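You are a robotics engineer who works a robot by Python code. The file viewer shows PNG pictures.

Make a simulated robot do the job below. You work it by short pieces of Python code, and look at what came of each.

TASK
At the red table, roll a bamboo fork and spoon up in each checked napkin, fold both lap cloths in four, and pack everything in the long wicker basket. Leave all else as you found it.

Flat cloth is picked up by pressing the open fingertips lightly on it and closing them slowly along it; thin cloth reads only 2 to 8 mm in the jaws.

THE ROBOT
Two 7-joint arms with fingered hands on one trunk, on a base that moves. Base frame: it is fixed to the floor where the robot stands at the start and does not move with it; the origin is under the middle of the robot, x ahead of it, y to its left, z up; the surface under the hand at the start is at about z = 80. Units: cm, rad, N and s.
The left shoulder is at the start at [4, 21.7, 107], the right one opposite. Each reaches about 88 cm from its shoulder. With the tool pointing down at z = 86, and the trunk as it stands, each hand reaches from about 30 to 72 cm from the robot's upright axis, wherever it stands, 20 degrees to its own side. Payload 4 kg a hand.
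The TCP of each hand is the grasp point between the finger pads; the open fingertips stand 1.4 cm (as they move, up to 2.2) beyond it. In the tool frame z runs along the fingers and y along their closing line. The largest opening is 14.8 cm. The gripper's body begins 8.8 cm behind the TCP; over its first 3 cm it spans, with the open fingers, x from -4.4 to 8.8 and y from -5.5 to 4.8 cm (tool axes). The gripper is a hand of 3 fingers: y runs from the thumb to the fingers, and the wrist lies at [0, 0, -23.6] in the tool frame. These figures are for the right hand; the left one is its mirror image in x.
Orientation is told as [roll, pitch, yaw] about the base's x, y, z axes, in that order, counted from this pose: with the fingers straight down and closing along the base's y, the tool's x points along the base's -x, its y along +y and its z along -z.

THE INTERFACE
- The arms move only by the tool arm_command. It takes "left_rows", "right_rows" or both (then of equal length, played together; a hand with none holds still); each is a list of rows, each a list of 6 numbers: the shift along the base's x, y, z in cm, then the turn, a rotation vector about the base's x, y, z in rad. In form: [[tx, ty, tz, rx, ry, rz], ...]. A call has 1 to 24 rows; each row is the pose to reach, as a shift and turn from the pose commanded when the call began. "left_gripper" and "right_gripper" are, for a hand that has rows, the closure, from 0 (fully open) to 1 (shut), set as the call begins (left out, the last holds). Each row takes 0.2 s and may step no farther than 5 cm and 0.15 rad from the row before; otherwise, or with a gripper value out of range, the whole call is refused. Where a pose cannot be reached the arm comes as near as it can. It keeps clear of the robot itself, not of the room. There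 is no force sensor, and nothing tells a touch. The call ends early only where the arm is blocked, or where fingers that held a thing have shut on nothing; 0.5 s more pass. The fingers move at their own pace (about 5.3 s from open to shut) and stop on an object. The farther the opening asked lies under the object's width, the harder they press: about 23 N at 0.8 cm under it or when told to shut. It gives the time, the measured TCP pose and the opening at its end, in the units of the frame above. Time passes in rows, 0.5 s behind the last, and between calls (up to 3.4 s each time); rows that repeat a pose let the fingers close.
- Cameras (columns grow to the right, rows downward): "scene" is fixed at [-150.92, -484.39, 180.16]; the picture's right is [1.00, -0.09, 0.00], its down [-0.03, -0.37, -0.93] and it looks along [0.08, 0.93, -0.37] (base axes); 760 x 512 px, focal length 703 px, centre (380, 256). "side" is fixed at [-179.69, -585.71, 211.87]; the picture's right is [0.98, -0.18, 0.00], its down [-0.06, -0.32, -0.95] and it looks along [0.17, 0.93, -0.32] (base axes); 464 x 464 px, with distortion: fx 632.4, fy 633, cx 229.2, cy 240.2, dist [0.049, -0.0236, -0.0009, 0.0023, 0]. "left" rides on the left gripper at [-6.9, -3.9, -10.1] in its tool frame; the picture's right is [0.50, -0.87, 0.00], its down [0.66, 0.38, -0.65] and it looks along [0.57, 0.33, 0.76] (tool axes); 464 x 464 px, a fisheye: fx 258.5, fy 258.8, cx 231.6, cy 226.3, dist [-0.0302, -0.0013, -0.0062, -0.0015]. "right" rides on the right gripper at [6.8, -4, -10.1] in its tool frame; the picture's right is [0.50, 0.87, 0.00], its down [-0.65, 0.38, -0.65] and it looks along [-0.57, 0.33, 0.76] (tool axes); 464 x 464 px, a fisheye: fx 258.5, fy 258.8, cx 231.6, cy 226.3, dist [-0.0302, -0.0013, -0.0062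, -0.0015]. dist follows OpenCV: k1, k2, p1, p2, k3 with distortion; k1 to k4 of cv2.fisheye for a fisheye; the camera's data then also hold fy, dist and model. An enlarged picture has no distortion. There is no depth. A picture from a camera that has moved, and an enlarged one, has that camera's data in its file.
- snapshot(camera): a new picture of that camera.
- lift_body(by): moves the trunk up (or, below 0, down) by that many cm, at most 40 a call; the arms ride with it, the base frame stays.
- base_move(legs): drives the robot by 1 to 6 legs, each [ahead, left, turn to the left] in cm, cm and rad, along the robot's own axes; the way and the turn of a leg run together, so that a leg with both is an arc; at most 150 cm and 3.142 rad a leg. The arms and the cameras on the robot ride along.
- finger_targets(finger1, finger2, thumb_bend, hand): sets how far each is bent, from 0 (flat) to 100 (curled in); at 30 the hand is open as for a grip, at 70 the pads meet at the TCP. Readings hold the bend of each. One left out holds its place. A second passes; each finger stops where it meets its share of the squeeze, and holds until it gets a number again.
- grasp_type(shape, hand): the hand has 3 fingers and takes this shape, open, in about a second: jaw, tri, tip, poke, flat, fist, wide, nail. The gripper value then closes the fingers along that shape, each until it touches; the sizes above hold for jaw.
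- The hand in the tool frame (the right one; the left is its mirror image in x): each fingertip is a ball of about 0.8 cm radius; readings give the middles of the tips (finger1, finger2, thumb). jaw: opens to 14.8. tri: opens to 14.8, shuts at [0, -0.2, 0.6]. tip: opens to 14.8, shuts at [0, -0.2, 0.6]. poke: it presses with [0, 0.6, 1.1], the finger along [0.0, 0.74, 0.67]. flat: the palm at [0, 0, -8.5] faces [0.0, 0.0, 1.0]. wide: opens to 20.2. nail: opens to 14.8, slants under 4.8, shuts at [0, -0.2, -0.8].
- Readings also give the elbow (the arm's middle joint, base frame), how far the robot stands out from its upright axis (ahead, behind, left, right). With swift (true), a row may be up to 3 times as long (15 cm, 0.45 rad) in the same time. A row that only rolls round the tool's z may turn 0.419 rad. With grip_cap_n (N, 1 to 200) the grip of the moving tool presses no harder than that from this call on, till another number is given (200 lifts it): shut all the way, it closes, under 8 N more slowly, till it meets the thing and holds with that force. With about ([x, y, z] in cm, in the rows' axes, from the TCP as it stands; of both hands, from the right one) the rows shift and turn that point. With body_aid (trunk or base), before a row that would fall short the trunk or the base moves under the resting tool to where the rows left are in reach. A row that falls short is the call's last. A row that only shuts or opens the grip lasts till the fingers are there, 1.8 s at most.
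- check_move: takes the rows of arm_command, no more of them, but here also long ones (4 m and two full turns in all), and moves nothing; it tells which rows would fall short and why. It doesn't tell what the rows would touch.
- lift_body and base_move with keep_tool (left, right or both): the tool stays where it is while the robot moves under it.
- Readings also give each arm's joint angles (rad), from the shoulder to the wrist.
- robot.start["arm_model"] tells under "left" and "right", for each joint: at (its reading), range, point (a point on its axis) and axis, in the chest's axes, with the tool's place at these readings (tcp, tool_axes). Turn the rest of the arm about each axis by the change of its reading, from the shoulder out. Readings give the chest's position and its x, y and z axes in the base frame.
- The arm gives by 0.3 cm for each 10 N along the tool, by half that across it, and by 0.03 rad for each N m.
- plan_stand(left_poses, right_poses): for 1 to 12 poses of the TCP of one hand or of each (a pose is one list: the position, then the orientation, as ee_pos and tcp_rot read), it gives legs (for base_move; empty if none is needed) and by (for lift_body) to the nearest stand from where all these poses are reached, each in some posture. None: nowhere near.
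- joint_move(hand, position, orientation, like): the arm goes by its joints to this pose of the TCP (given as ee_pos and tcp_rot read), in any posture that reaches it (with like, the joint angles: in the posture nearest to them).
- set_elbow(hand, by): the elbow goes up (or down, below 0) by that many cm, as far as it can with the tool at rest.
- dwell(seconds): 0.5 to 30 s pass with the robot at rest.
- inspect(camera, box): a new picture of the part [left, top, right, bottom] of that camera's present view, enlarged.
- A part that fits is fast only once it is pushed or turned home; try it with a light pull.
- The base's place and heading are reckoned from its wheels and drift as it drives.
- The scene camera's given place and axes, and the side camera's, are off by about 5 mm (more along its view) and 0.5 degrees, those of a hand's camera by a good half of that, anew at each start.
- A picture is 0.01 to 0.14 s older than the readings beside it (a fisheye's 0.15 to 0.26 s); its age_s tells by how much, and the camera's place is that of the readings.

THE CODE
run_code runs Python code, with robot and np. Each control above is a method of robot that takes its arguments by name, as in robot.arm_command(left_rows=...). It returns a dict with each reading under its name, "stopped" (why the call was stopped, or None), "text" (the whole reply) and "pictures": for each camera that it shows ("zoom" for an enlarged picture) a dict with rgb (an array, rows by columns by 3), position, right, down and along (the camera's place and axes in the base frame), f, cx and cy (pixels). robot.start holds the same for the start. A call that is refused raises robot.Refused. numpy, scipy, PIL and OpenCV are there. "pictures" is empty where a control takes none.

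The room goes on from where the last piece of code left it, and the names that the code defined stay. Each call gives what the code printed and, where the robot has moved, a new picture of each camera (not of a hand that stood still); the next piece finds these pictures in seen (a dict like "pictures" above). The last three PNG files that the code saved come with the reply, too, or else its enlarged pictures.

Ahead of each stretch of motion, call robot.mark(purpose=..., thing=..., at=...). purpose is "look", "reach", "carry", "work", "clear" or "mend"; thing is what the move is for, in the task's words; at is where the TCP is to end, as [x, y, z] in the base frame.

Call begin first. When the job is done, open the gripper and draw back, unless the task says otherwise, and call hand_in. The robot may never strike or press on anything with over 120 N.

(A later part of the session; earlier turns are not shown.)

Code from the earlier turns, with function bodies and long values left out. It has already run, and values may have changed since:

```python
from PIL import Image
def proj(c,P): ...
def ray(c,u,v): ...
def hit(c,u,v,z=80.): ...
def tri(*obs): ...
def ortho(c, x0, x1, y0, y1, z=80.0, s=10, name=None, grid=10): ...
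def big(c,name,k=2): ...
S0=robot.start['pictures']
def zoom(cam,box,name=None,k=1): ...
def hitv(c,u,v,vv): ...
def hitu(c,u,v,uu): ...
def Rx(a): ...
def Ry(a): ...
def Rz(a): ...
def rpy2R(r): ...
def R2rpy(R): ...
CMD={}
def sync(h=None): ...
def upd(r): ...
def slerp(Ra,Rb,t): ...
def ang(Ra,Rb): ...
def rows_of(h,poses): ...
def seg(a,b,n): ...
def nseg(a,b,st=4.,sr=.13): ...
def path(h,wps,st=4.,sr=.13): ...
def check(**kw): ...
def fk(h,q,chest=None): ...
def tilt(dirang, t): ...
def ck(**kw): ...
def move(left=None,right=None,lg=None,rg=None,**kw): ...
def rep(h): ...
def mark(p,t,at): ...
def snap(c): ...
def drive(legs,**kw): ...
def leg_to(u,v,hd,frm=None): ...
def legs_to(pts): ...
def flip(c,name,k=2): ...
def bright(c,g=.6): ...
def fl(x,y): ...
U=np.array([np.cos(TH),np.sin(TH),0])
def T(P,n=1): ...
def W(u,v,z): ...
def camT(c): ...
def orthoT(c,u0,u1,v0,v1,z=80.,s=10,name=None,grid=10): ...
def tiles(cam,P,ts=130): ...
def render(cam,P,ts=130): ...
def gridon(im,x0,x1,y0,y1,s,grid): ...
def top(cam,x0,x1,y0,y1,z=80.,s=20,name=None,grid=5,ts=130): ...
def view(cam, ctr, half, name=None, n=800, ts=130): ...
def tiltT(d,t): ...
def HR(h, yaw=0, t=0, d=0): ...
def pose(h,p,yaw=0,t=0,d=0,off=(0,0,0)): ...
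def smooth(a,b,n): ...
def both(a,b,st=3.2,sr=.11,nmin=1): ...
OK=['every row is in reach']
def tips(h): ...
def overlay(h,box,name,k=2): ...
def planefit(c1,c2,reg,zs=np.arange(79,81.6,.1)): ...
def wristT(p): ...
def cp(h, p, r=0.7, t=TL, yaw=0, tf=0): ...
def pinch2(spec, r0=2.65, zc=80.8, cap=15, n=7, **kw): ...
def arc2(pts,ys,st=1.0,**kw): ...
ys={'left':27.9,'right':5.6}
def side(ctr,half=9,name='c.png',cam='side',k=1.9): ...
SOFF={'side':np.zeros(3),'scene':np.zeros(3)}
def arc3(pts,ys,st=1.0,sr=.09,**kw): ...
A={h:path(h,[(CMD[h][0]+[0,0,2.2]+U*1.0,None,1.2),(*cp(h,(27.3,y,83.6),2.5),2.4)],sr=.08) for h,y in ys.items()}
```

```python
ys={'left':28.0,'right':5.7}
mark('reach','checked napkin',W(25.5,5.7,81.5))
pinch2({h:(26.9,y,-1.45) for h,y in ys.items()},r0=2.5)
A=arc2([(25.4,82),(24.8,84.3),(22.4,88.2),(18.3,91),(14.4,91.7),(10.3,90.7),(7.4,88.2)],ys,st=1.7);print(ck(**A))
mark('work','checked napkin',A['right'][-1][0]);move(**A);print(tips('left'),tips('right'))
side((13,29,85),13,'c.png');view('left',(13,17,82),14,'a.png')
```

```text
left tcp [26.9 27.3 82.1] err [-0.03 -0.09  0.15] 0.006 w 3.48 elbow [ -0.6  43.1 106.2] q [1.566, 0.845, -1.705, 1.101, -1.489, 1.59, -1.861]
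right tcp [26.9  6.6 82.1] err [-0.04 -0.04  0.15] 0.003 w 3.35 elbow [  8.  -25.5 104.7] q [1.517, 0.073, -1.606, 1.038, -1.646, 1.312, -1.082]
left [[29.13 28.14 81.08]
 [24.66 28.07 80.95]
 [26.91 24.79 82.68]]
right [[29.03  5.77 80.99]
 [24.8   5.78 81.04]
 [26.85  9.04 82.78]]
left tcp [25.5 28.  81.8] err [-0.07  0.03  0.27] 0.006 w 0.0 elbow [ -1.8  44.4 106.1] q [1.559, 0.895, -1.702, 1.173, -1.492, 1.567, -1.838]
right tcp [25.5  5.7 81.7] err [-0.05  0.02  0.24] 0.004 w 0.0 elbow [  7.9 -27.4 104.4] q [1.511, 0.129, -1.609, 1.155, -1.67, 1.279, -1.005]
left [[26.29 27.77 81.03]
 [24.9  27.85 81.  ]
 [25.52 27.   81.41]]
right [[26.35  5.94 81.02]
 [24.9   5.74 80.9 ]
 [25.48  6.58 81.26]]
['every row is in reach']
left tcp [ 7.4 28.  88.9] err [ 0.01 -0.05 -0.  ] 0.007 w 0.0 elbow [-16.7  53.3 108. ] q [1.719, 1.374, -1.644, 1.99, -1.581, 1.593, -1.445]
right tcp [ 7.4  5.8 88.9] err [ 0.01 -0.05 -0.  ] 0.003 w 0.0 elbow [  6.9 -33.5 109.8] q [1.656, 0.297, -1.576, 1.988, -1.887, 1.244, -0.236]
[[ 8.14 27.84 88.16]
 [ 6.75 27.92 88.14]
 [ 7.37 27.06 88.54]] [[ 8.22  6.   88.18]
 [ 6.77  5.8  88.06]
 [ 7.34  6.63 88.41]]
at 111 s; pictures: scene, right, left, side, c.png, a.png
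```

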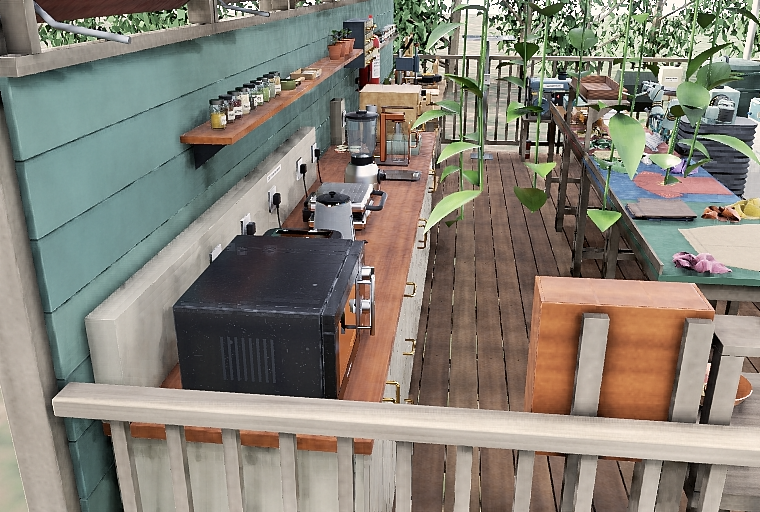

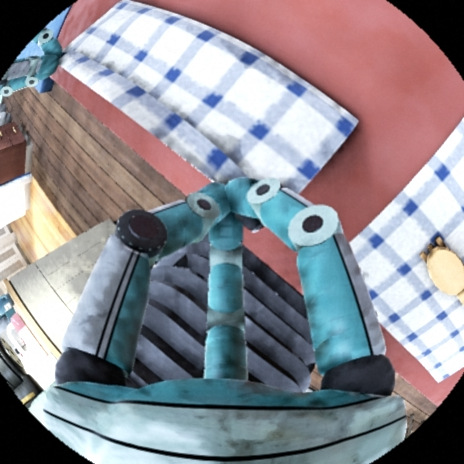

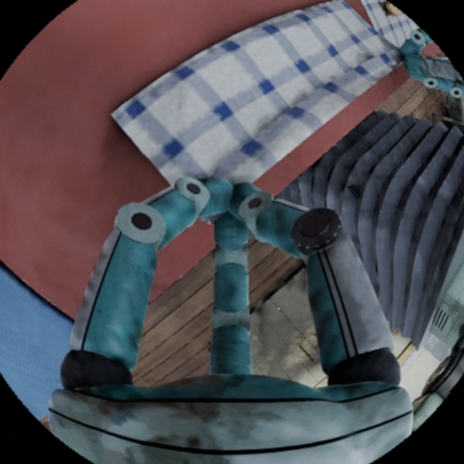

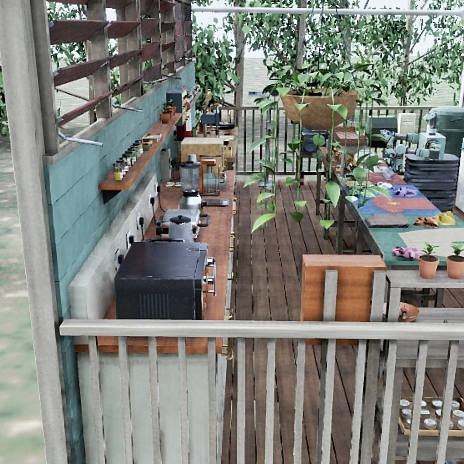

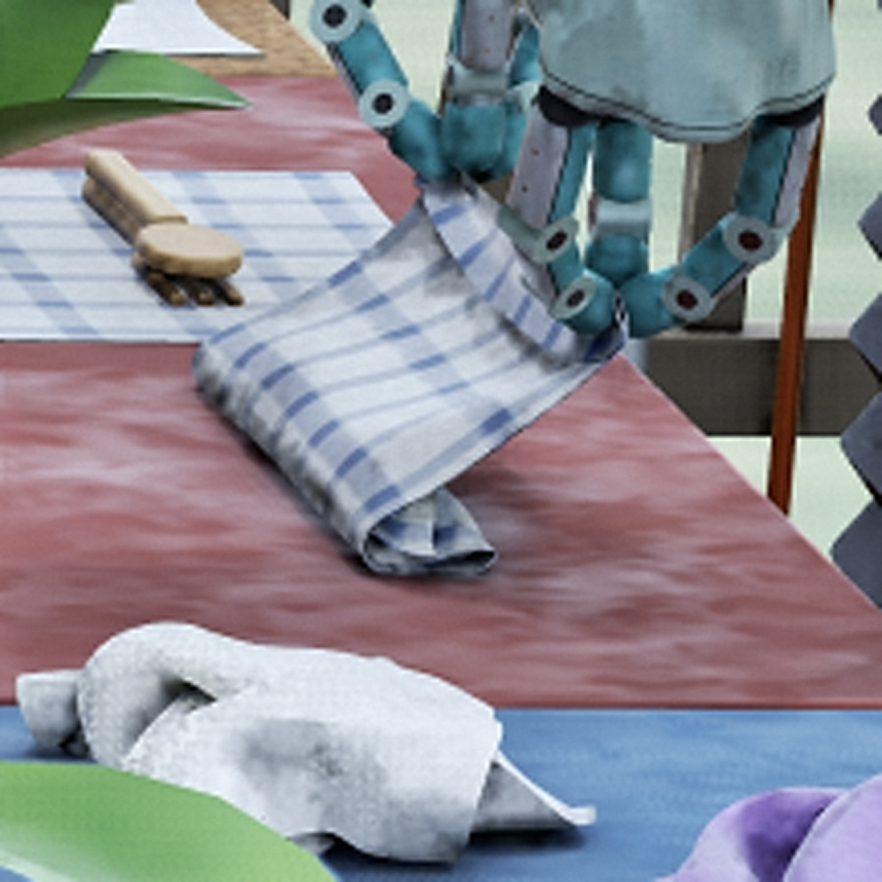

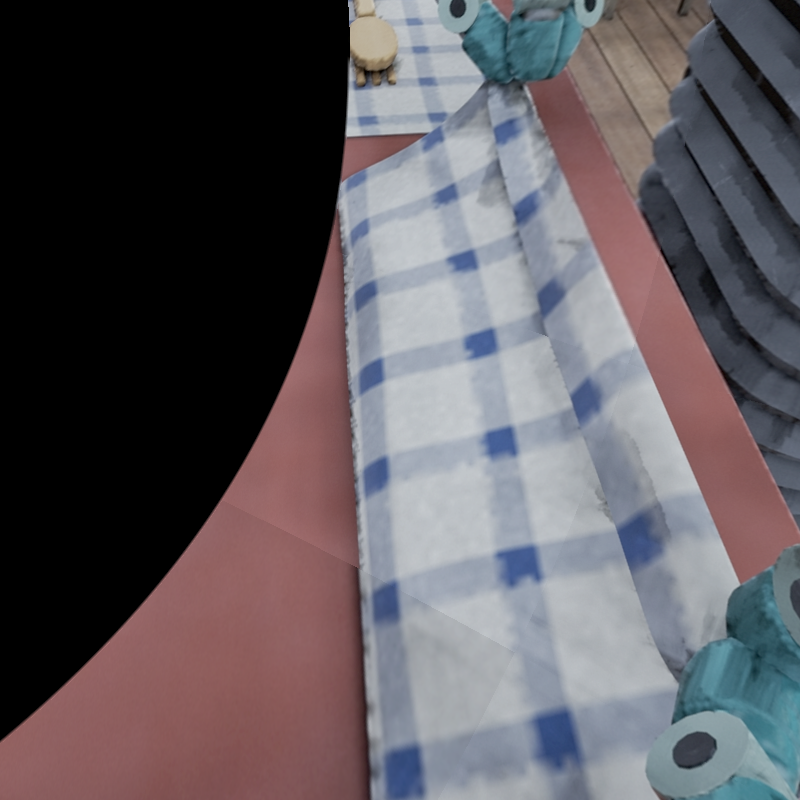

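```python
A=arc2([(6.0,85.2),(5.7,83.2),(5.8,82.1)],ys,st=1.3)
mark('work','checked napkin',A['right'][-1][0]);move(**A)
side((10,29,82),10,'a.png')
move(left=[CMD['left']]*3,right=[CMD['right']]*3,lg=.72,rg=.77)
lg_=cp('left',(12.5,16.8,85.5),3.3,t=.4);rg_=cp('right',(8,-4,87),2.5)
pl=path('left',[(CMD['left'][0]+[0,0,3],None,1.2),(*lg_,2.2)]);pr=path('right',[(CMD['right'][0]+[0,0,3],None,1.2),(*rg_,2.2)])
mark('reach','checked napkin',lg_[0]);move(left=pl,right=pr,lg=.66)
top('left',-2,20,0,34,z=81.2,s=28,name='b.png',grid=2)
side((10,29,82),10,'c.png')
```

```text
left tcp [ 5.8 28.1 82.8] err [-0.   -0.08  0.01] 0.008 w 0.0 elbow [-18.   53.8 106.5] q [1.581, 1.41, -1.689, 2.042, -1.599, 1.407, -1.422]
right tcp [ 5.8  5.8 82.8] err [-0.01 -0.07 -0.03] 0.003 w 0.0 elbow [  7.1 -33.4 105.7] q [1.548, 0.291, -1.656, 2.04, -2.044, 1.18, -0.138]
left tcp [ 5.8 28.1 82.8] err [-0.   -0.12  0.02] 0.007 w 4.35 elbow [-18.1  53.7 106.5] q [1.581, 1.41, -1.689, 2.042, -1.599, 1.408, -1.422]
right tcp [ 5.8  5.7 82.8] err [ 0.03 -0.03 -0.  ] 0.003 w 3.51 elbow [  7.1 -33.5 105.7] q [1.55, 0.293, -1.656, 2.044, -2.044, 1.182, -0.138]
left tcp [12.5 15.6 86.6] err [-0.01 -0.11 -0.08] 0.007 w 5.16 elbow [ -4.6  46.8 109.4] q [1.695, 0.995, -1.688, 2.002, -1.702, 1.415, -1.002]
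right tcp [ 8.  -3.2 88.1] err [-0.02  0.02  0.01] 0.003 w 3.51 elbow [  3.7 -42.1 109.2] q [1.641, 0.548, -1.592, 2.101, -1.831, 1.241, -0.393]
at 117 s; pictures: scene, right, left, side, a.png, b.png, c.png
```

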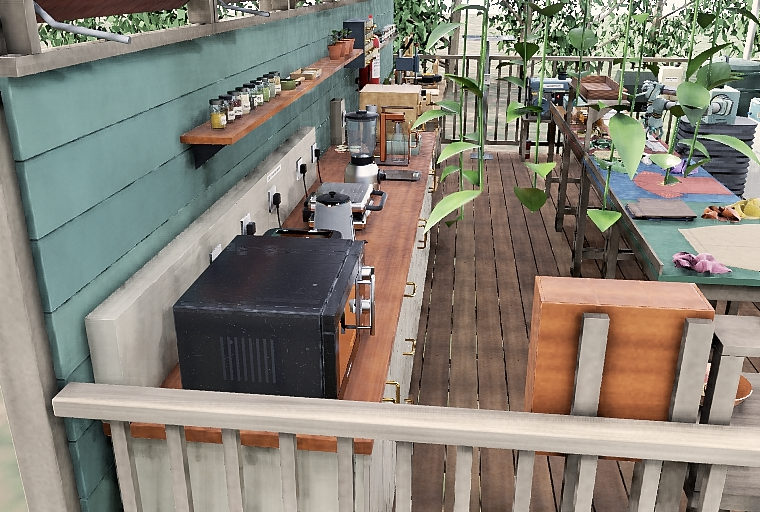

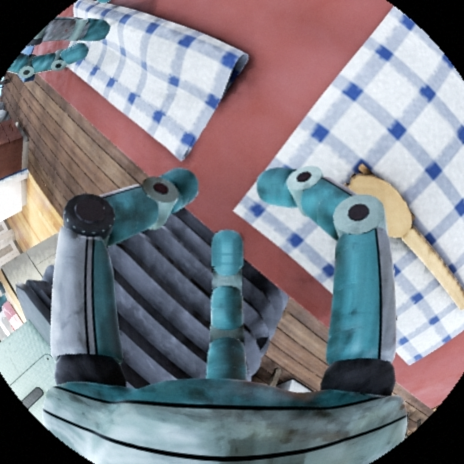

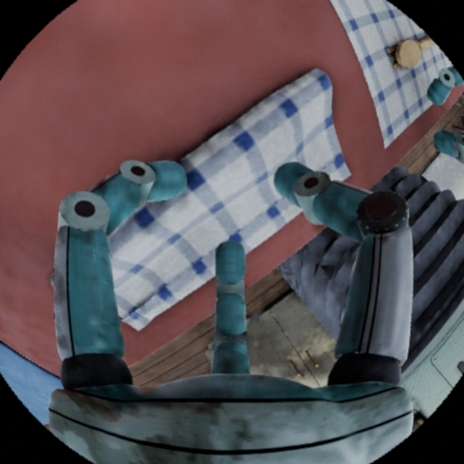

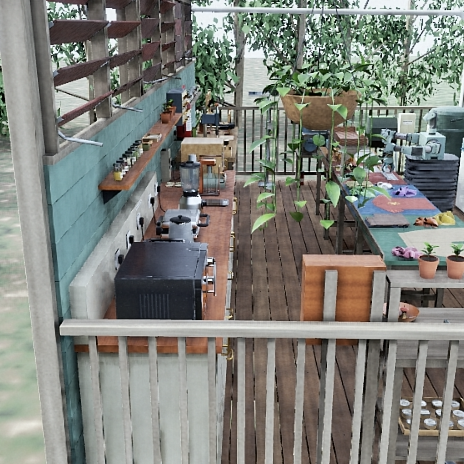

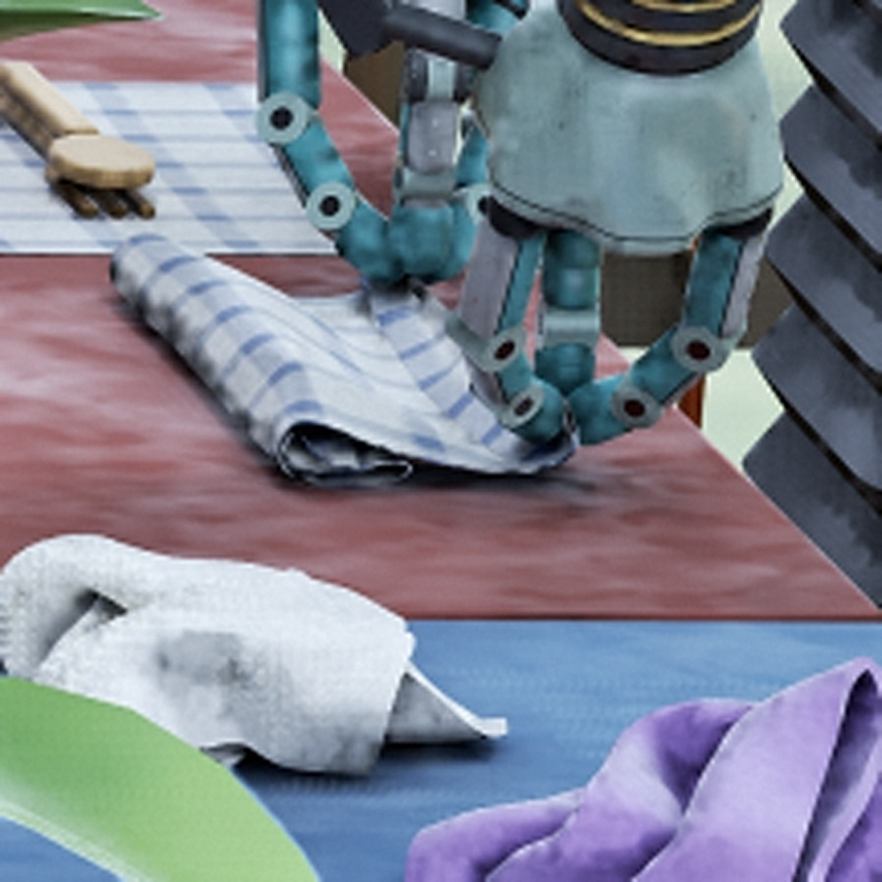

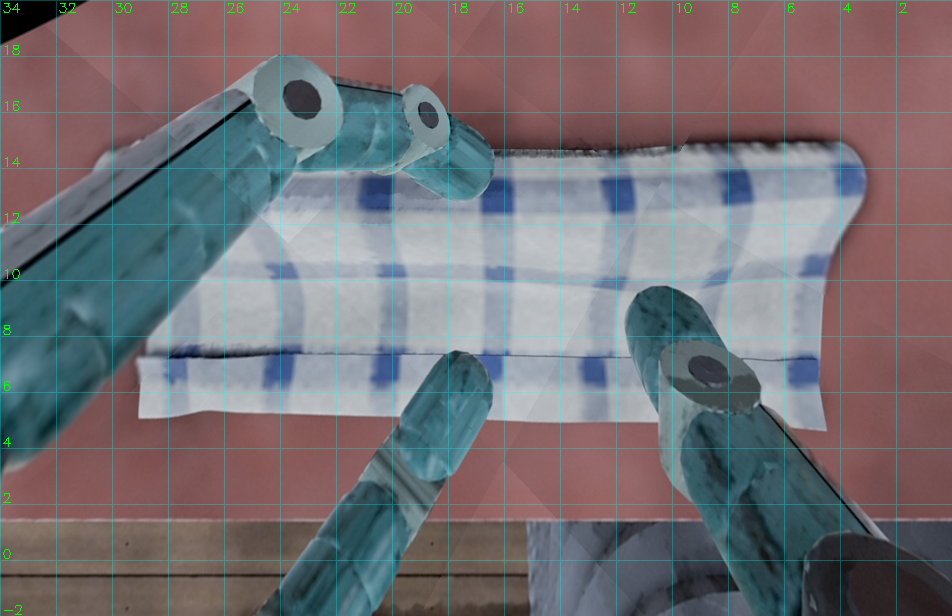

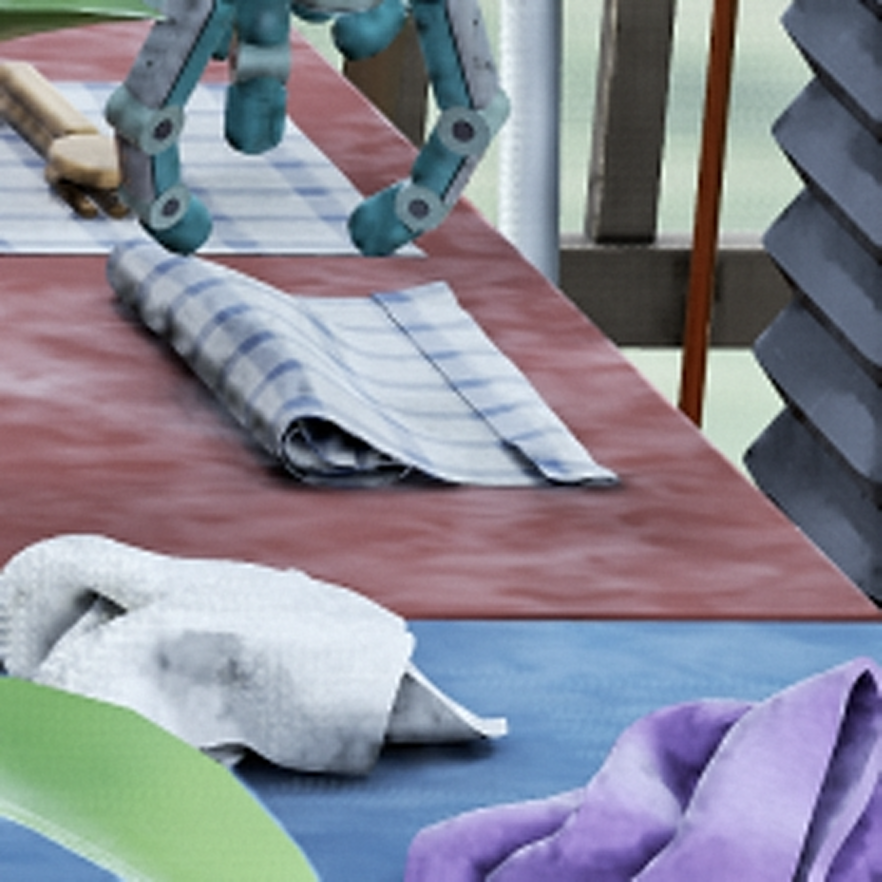

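```python
g0=pose('left',(11.45,16.6,84.5),yaw=np.pi/2);g1=pose('left',(11.45,16.6,81.85),yaw=np.pi/2);g2=pose('left',(11.95,16.6,81.85),yaw=np.pi/2)
pl=smooth(CMD['left'],g0,12)+seg(g0,g1,3);print(ck(left=pl))
mark('reach','checked napkin',g1[0]);move(left=pl,lg=.51);print(tips('left'))
side((12,20,82),10,'a.png')
move(left=seg(g1,g2,5)+[g2]*4,lg=1,grip_cap_n=10);print(tips('left'))
side((12,20,82),10,'b.png');top('left',-2,20,0,34,z=81.2,s=28,name='c.png',grid=2)
```

```text
['every row is in reach']
Traceback (most recent call last):
  File "code47", line 4, in <module>
    mark('reach','checked napkin',g1[0]);move(left=pl,lg=.51);print(tips('left'))
                                         ~~~~^^^^^^^^^^^^^^^^
  File "code10", line 12, in move
    r=upd(robot.arm_command(**a,**kw))
          ~~~~~~~~~~~~~~~~~^^^^^^^^^^
Refused: row 5 steps farther than a row can; nothing moved
at 117 s; pictures: scene, side
```

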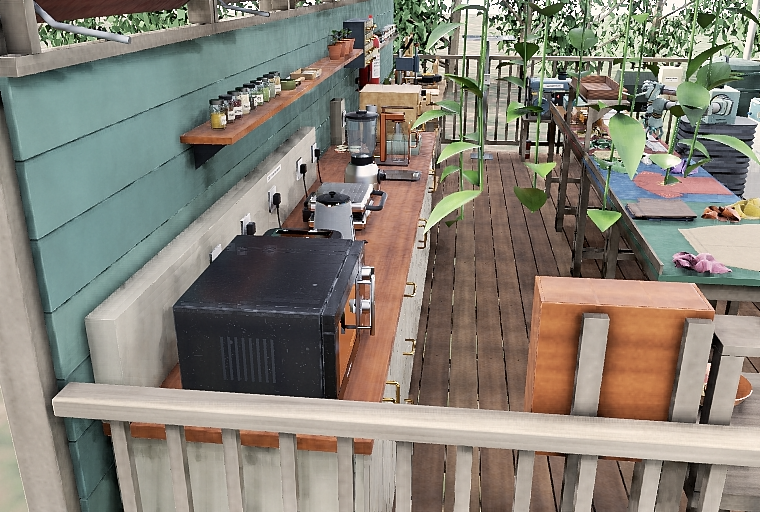

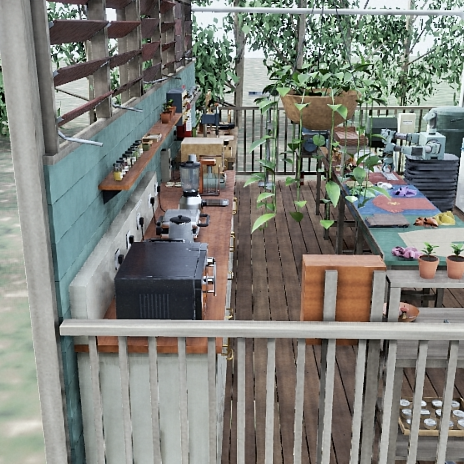

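```python
pl=smooth(CMD['left'],g0,15)+seg(g0,g1,3)
mark('reach','checked napkin',g1[0]);move(left=pl,lg=.51);print(tips('left'))
side((12,20,82),10,'a.png')
move(left=seg(g1,g2,5)+[g2]*4,lg=1,grip_cap_n=10);print(tips('left'))
side((12,20,82),10,'b.png');top('left',-2,20,0,34,z=81.2,s=28,name='c.png',grid=2)
```

```text
left tcp [11.4 16.7 81.8] err [-0.01 -0.07 -0.03] 0.006 w 7.18 elbow [  0.2  42.1 108.9] q [1.667, 0.808, -1.747, 2.061, -2.096, 1.738, 0.731]
[[ 9.24 20.5  81.25]
 [ 9.2  12.89 81.2 ]
 [15.76 16.68 81.23]]
left tcp [12.  16.7 81.8] err [-0.02 -0.07 -0.03] 0.006 w 1.51 elbow [  0.4  41.9 108.9] q [1.665, 0.803, -1.747, 2.042, -2.093, 1.737, 0.717]
[[11.11 18.09 81.07]
 [11.02 15.33 81.15]
 [14.02 16.63 81.12]]
at 126 s; pictures: scene, left, side, a.png, b.png, c.png
```

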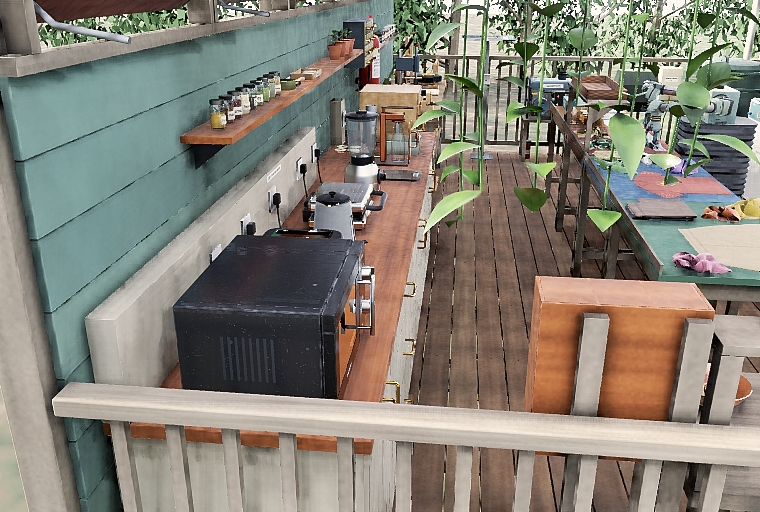

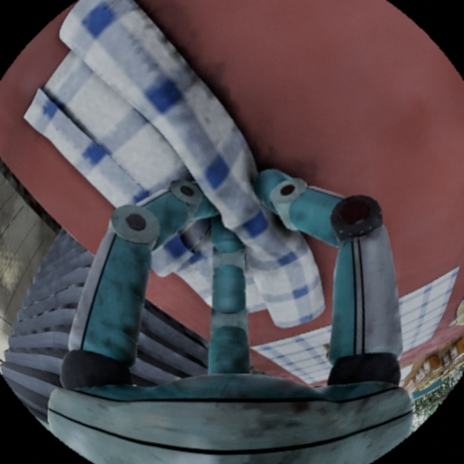

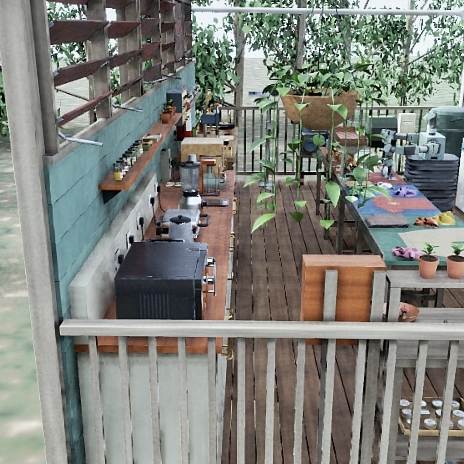

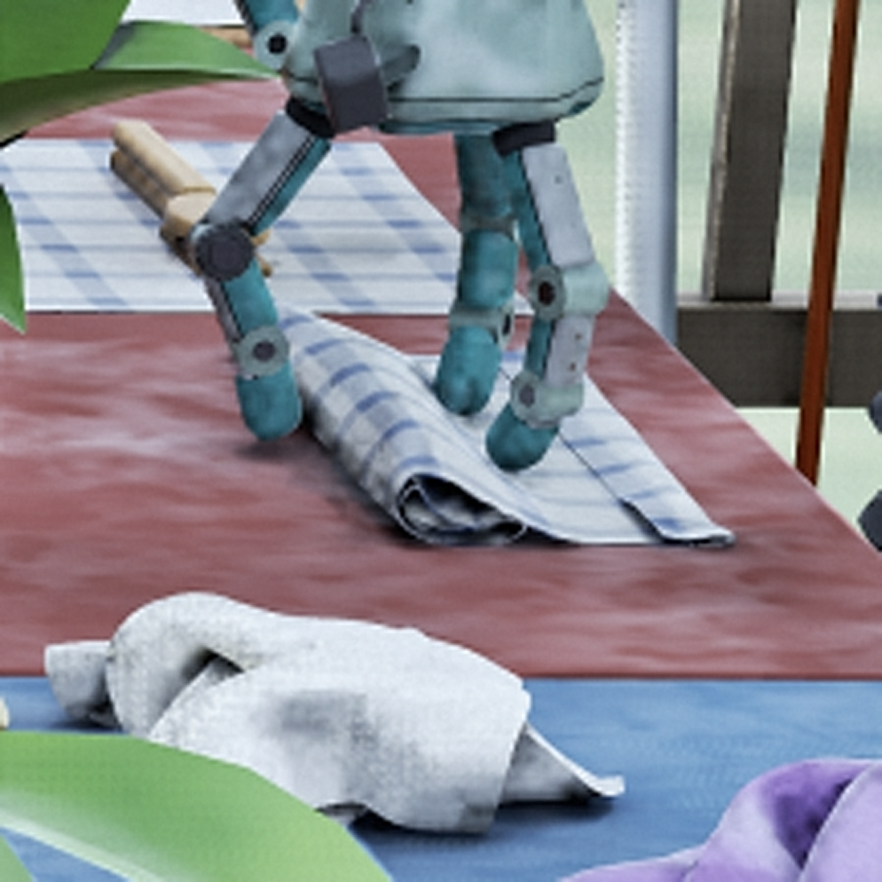

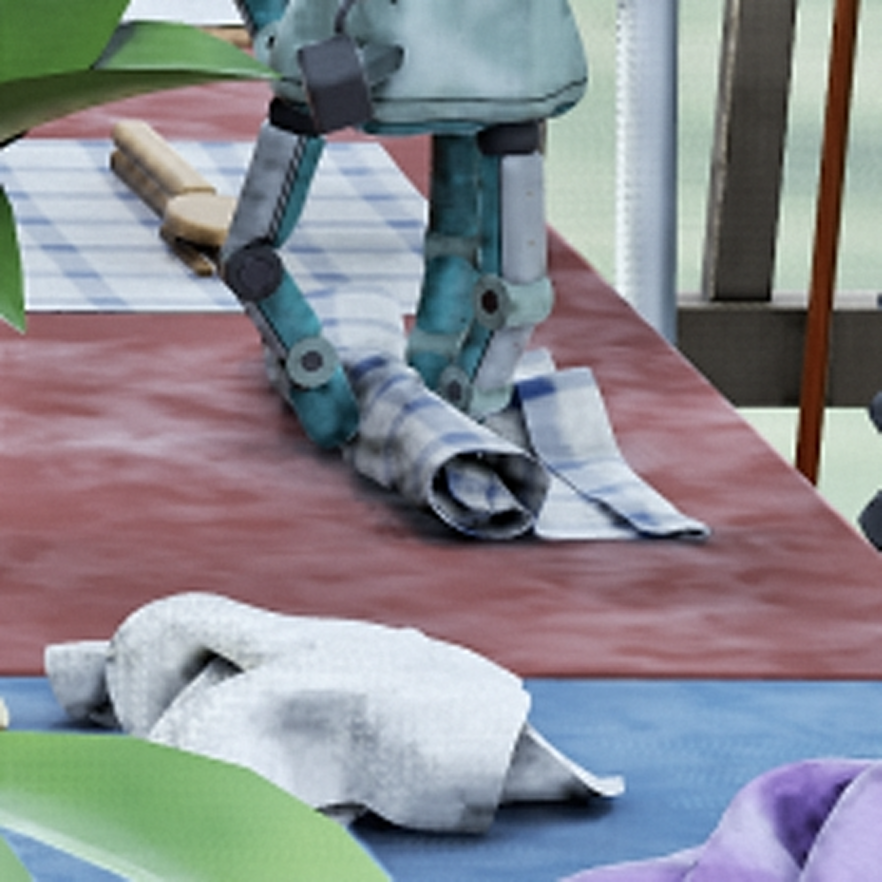

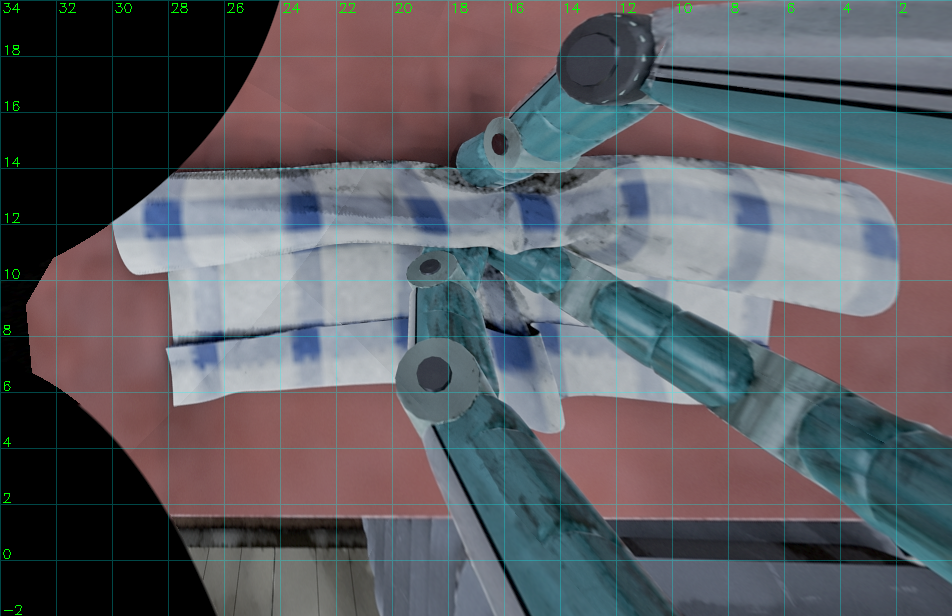

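```python
l1=pose('left',(11.2,16.6,86),yaw=np.pi/2);l2=pose('left',(12,17.5,91),yaw=np.pi/2)
mark('work','checked napkin',l2[0]);move(left=path('left',[(*l1,1.),(*l2,1.7)]));print(tips('left'))
side((12,20,86),12,'a.png');view('right',(12,16,87),13,'b.png')
```

```text
left tcp [12.  17.6 91. ] err [-0.03 -0.11 -0.02] 0.006 w 0.89 elbow [ -1.   42.4 114.2] q [1.859, 0.822, -1.698, 2.011, -1.969, 1.902, 0.585]
[[11.4  18.33 90.33]
 [11.42 16.88 90.19]
 [14.21 17.64 90.32]]
at 130 s; pictures: scene, left, side, a.png, b.png
```

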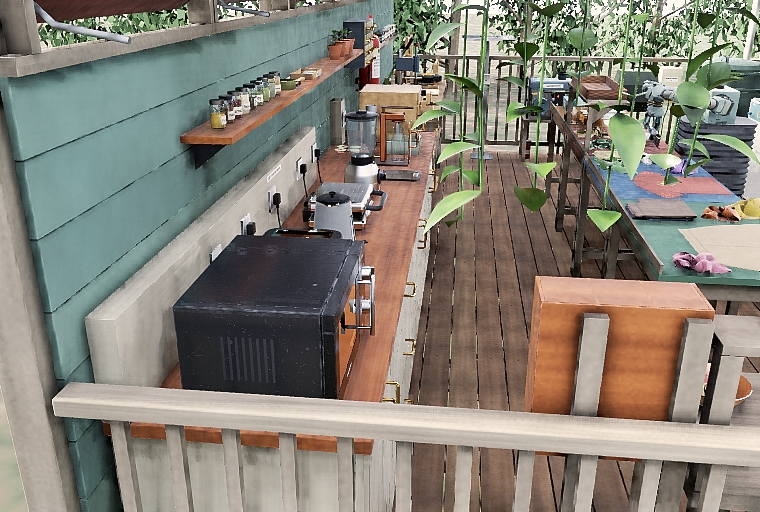

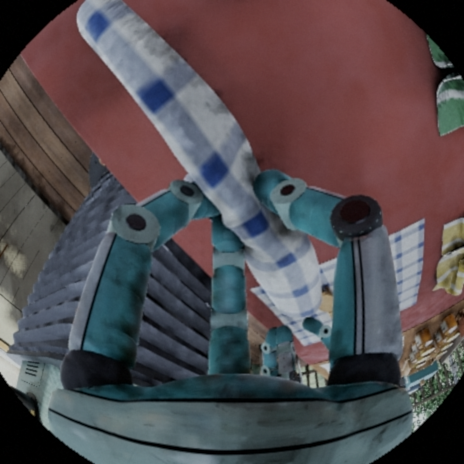

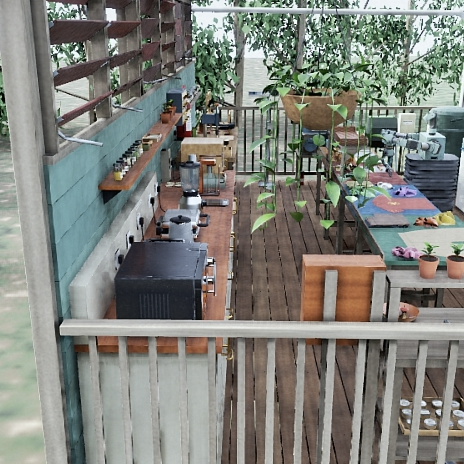

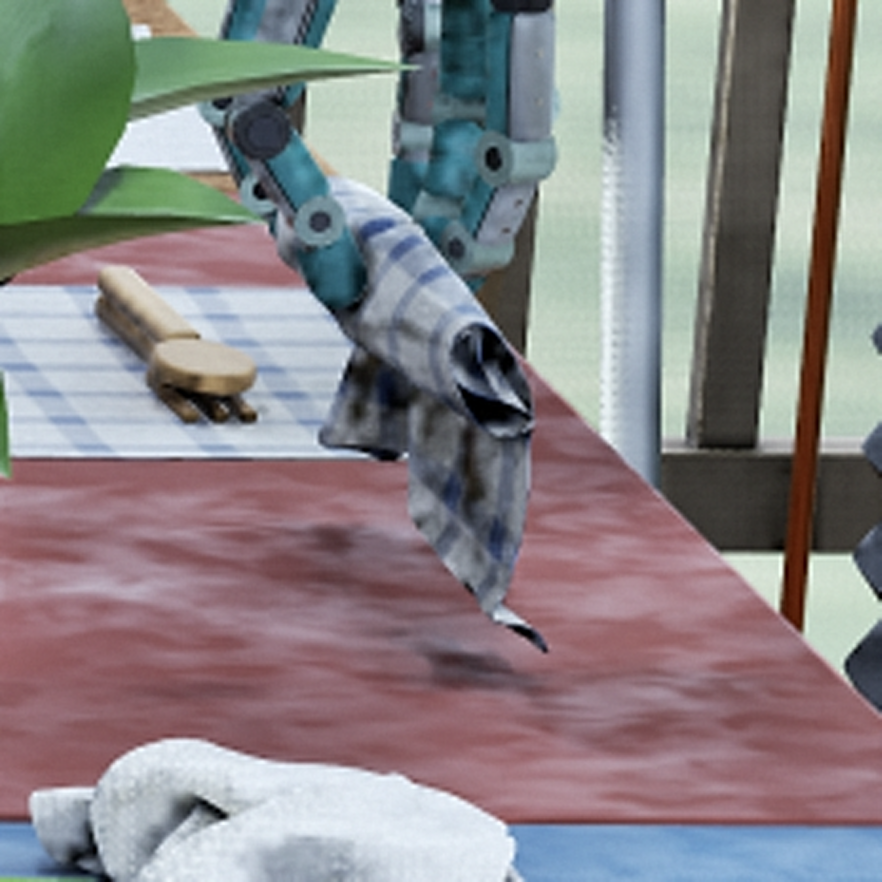

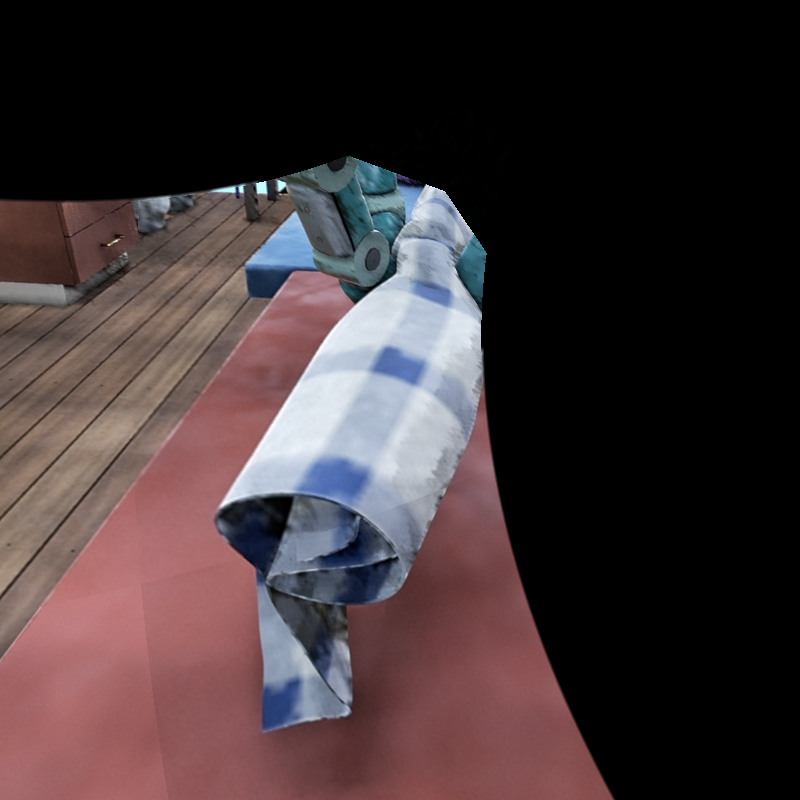

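```python
c1=pose('left',(16,26.5,91),yaw=np.pi)
pl=smooth(CMD['left'],c1,15)
wp=[(16,28.5,88.5),(16,32,85.3),(16,35.5,83.2),(16,37.8,82.5),(16,39,82.3)]
for w in wp:
    b=pose('left',w,yaw=np.pi);pl+=seg(pl[-1],b,nseg(pl[-1],b,1.3))
c_=ck(left=pl[:24]),ck(left=[c1,pl[-1]]);print(len(pl),c_)
mark('work','checked napkin',pl[-1][0]);move(left=pl[:15]);move(left=pl[15:]);print(tips('left'))
top('left',0,32,24,50,z=81,s=28,name='a.png',grid=2);side((16,38,82),16,'b.png');view('right',(16,38,82),16,'c.png')
```

```text
29 (['every row is in reach'], ['every row is in reach'])
left tcp [16.  26.6 90.9] err [-0.04 -0.14 -0.07] 0.008 w 0.89 elbow [ -4.6  45.5 115.8] q [1.997, 0.934, -1.93, 1.812, -1.899, 1.817, -1.288]
left tcp [16.  39.1 82.2] err [-0.04 -0.14 -0.06] 0.006 w 0.89 elbow [ -9.4  49.8 111.1] q [1.888, 1.131, -2.051, 1.66, -1.939, 1.641, -1.557]
[[16.71 39.75 81.58]
 [15.32 39.67 81.47]
 [16.03 36.93 81.6 ]]
at 137 s; pictures: scene, left, side, a.png, b.png, c.png
```

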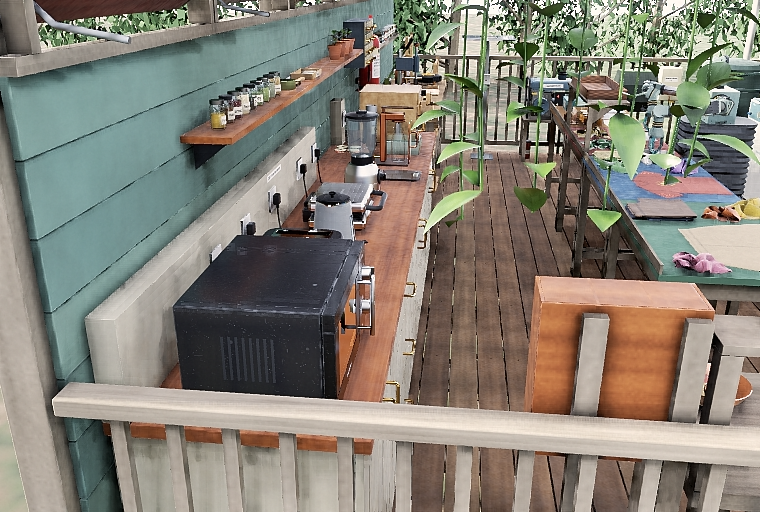

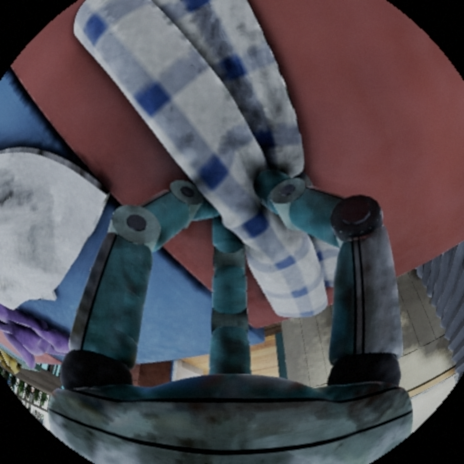

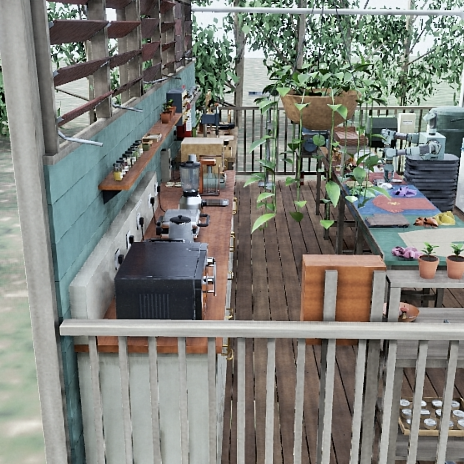

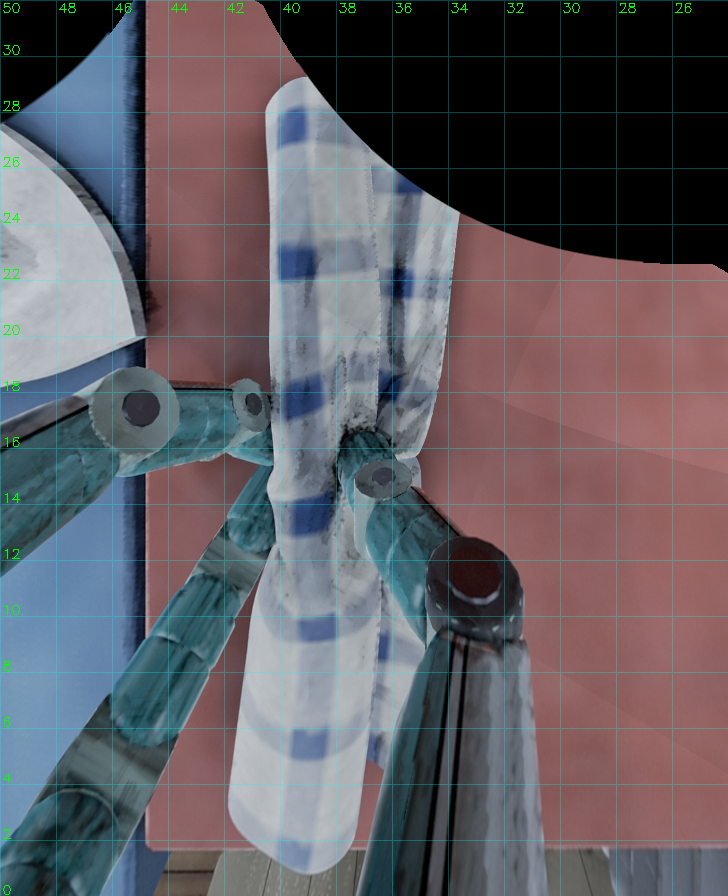

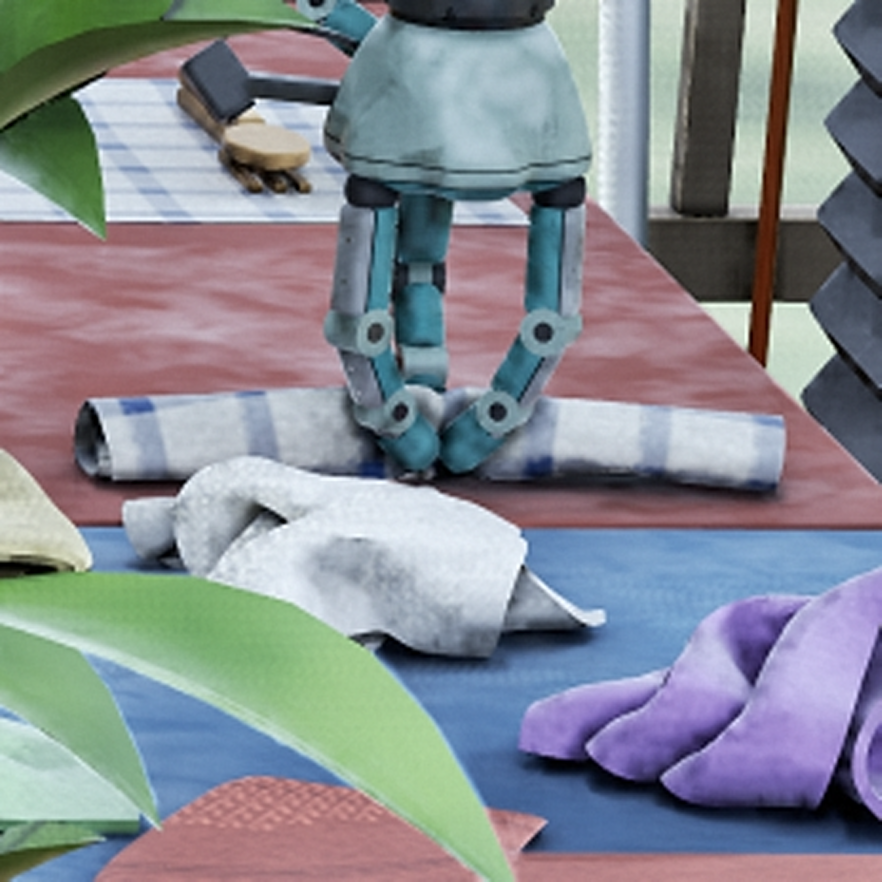

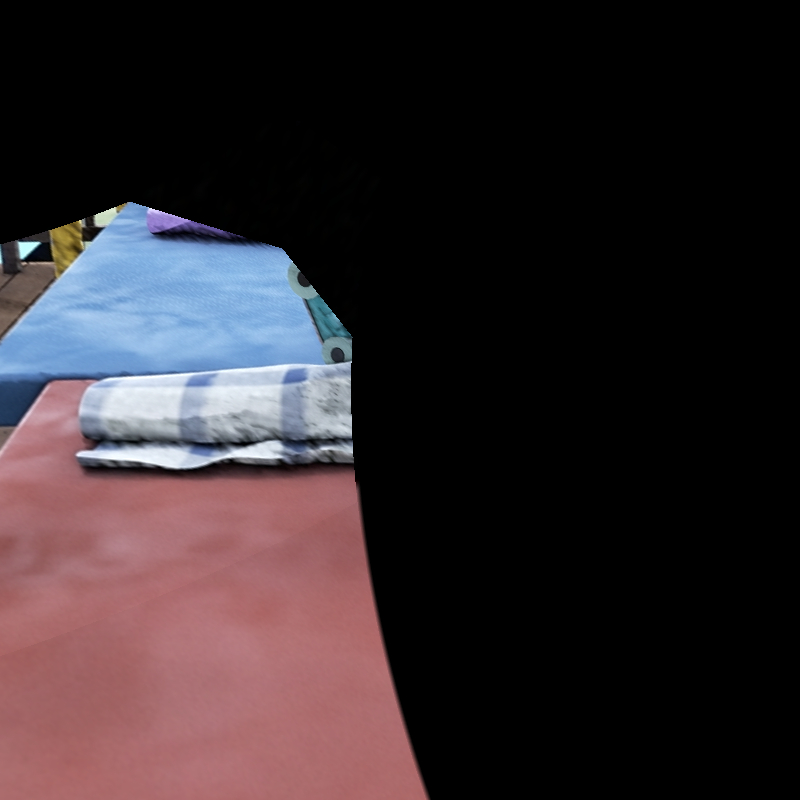

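```python
c2=pose('left',(16,39.2,82.1),yaw=np.pi)
mark('clear','checked napkin',c2[0]+[0,0,5]);move(left=[c2]*5,lg=.62)
up=pose('left',(15,38,88),yaw=np.pi,t=.1,d=np.pi/2)
move(left=path('left',[(c2[0]+[0,0,3],None,1.),(*up,2)]))
top('left',0,32,24,50,z=81,s=28,name='a.png',grid=2);side((16,38,82),16,'b.png')
ys={'left':-4.2,'right':-26.5}
lh=cp('left',(6.2,ys['left'],84),2.5);rh=cp('right',(6.2,ys['right'],84),2.5)
pl=smooth(CMD['left'],lh,16);pr=smooth(CMD['right'],rh,10);c_=ck(left=pl,right=pr+[rh]*6);print(c_)
if c_==OK:
    mark('reach','checked napkin',lh[0]);move(left=pl,right=pr,lg=.77)
    a=top('left',0,18,-18,4,z=80.2,s=24,grid=2);b=top('right',0,18,-32,-10,z=80.2,s=24,grid=2);Image.fromarray(np.hstack([a,b])).save('c.png')
```

```text
left tcp [16.  39.3 82. ] err [-0.   -0.12 -0.06] 0.005 w 5.7 elbow [ -9.4  49.8 111. ] q [1.885, 1.133, -2.053, 1.658, -1.941, 1.637, -1.56]
left tcp [15.  38.1 87.9] err [-0.03 -0.14 -0.1 ] 0.006 w 5.7 elbow [-11.1  50.5 112.6] q [2.0, 1.169, -2.012, 1.669, -1.874, 1.773, -1.649]
['every row is in reach']
left tcp [ 6.2 -4.9 85.1] err [-0.01 -0.06 -0.05] 0.008 w 3.38 elbow [  5.5  34.1 108.1] q [1.611, 0.552, -1.662, 2.185, -1.951, 1.173, -0.223]
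right tcp [  6.2 -25.6  85.1] err [-0.04 -0.07 -0.03] 0.003 w 3.51 elbow [-12.3 -57.8 107.2] q [1.592, 1.171, -1.641, 2.152, -1.653, 1.326, -1.066]
at 144 s; pictures: scene, right, left, side, a.png, b.png, c.png
```

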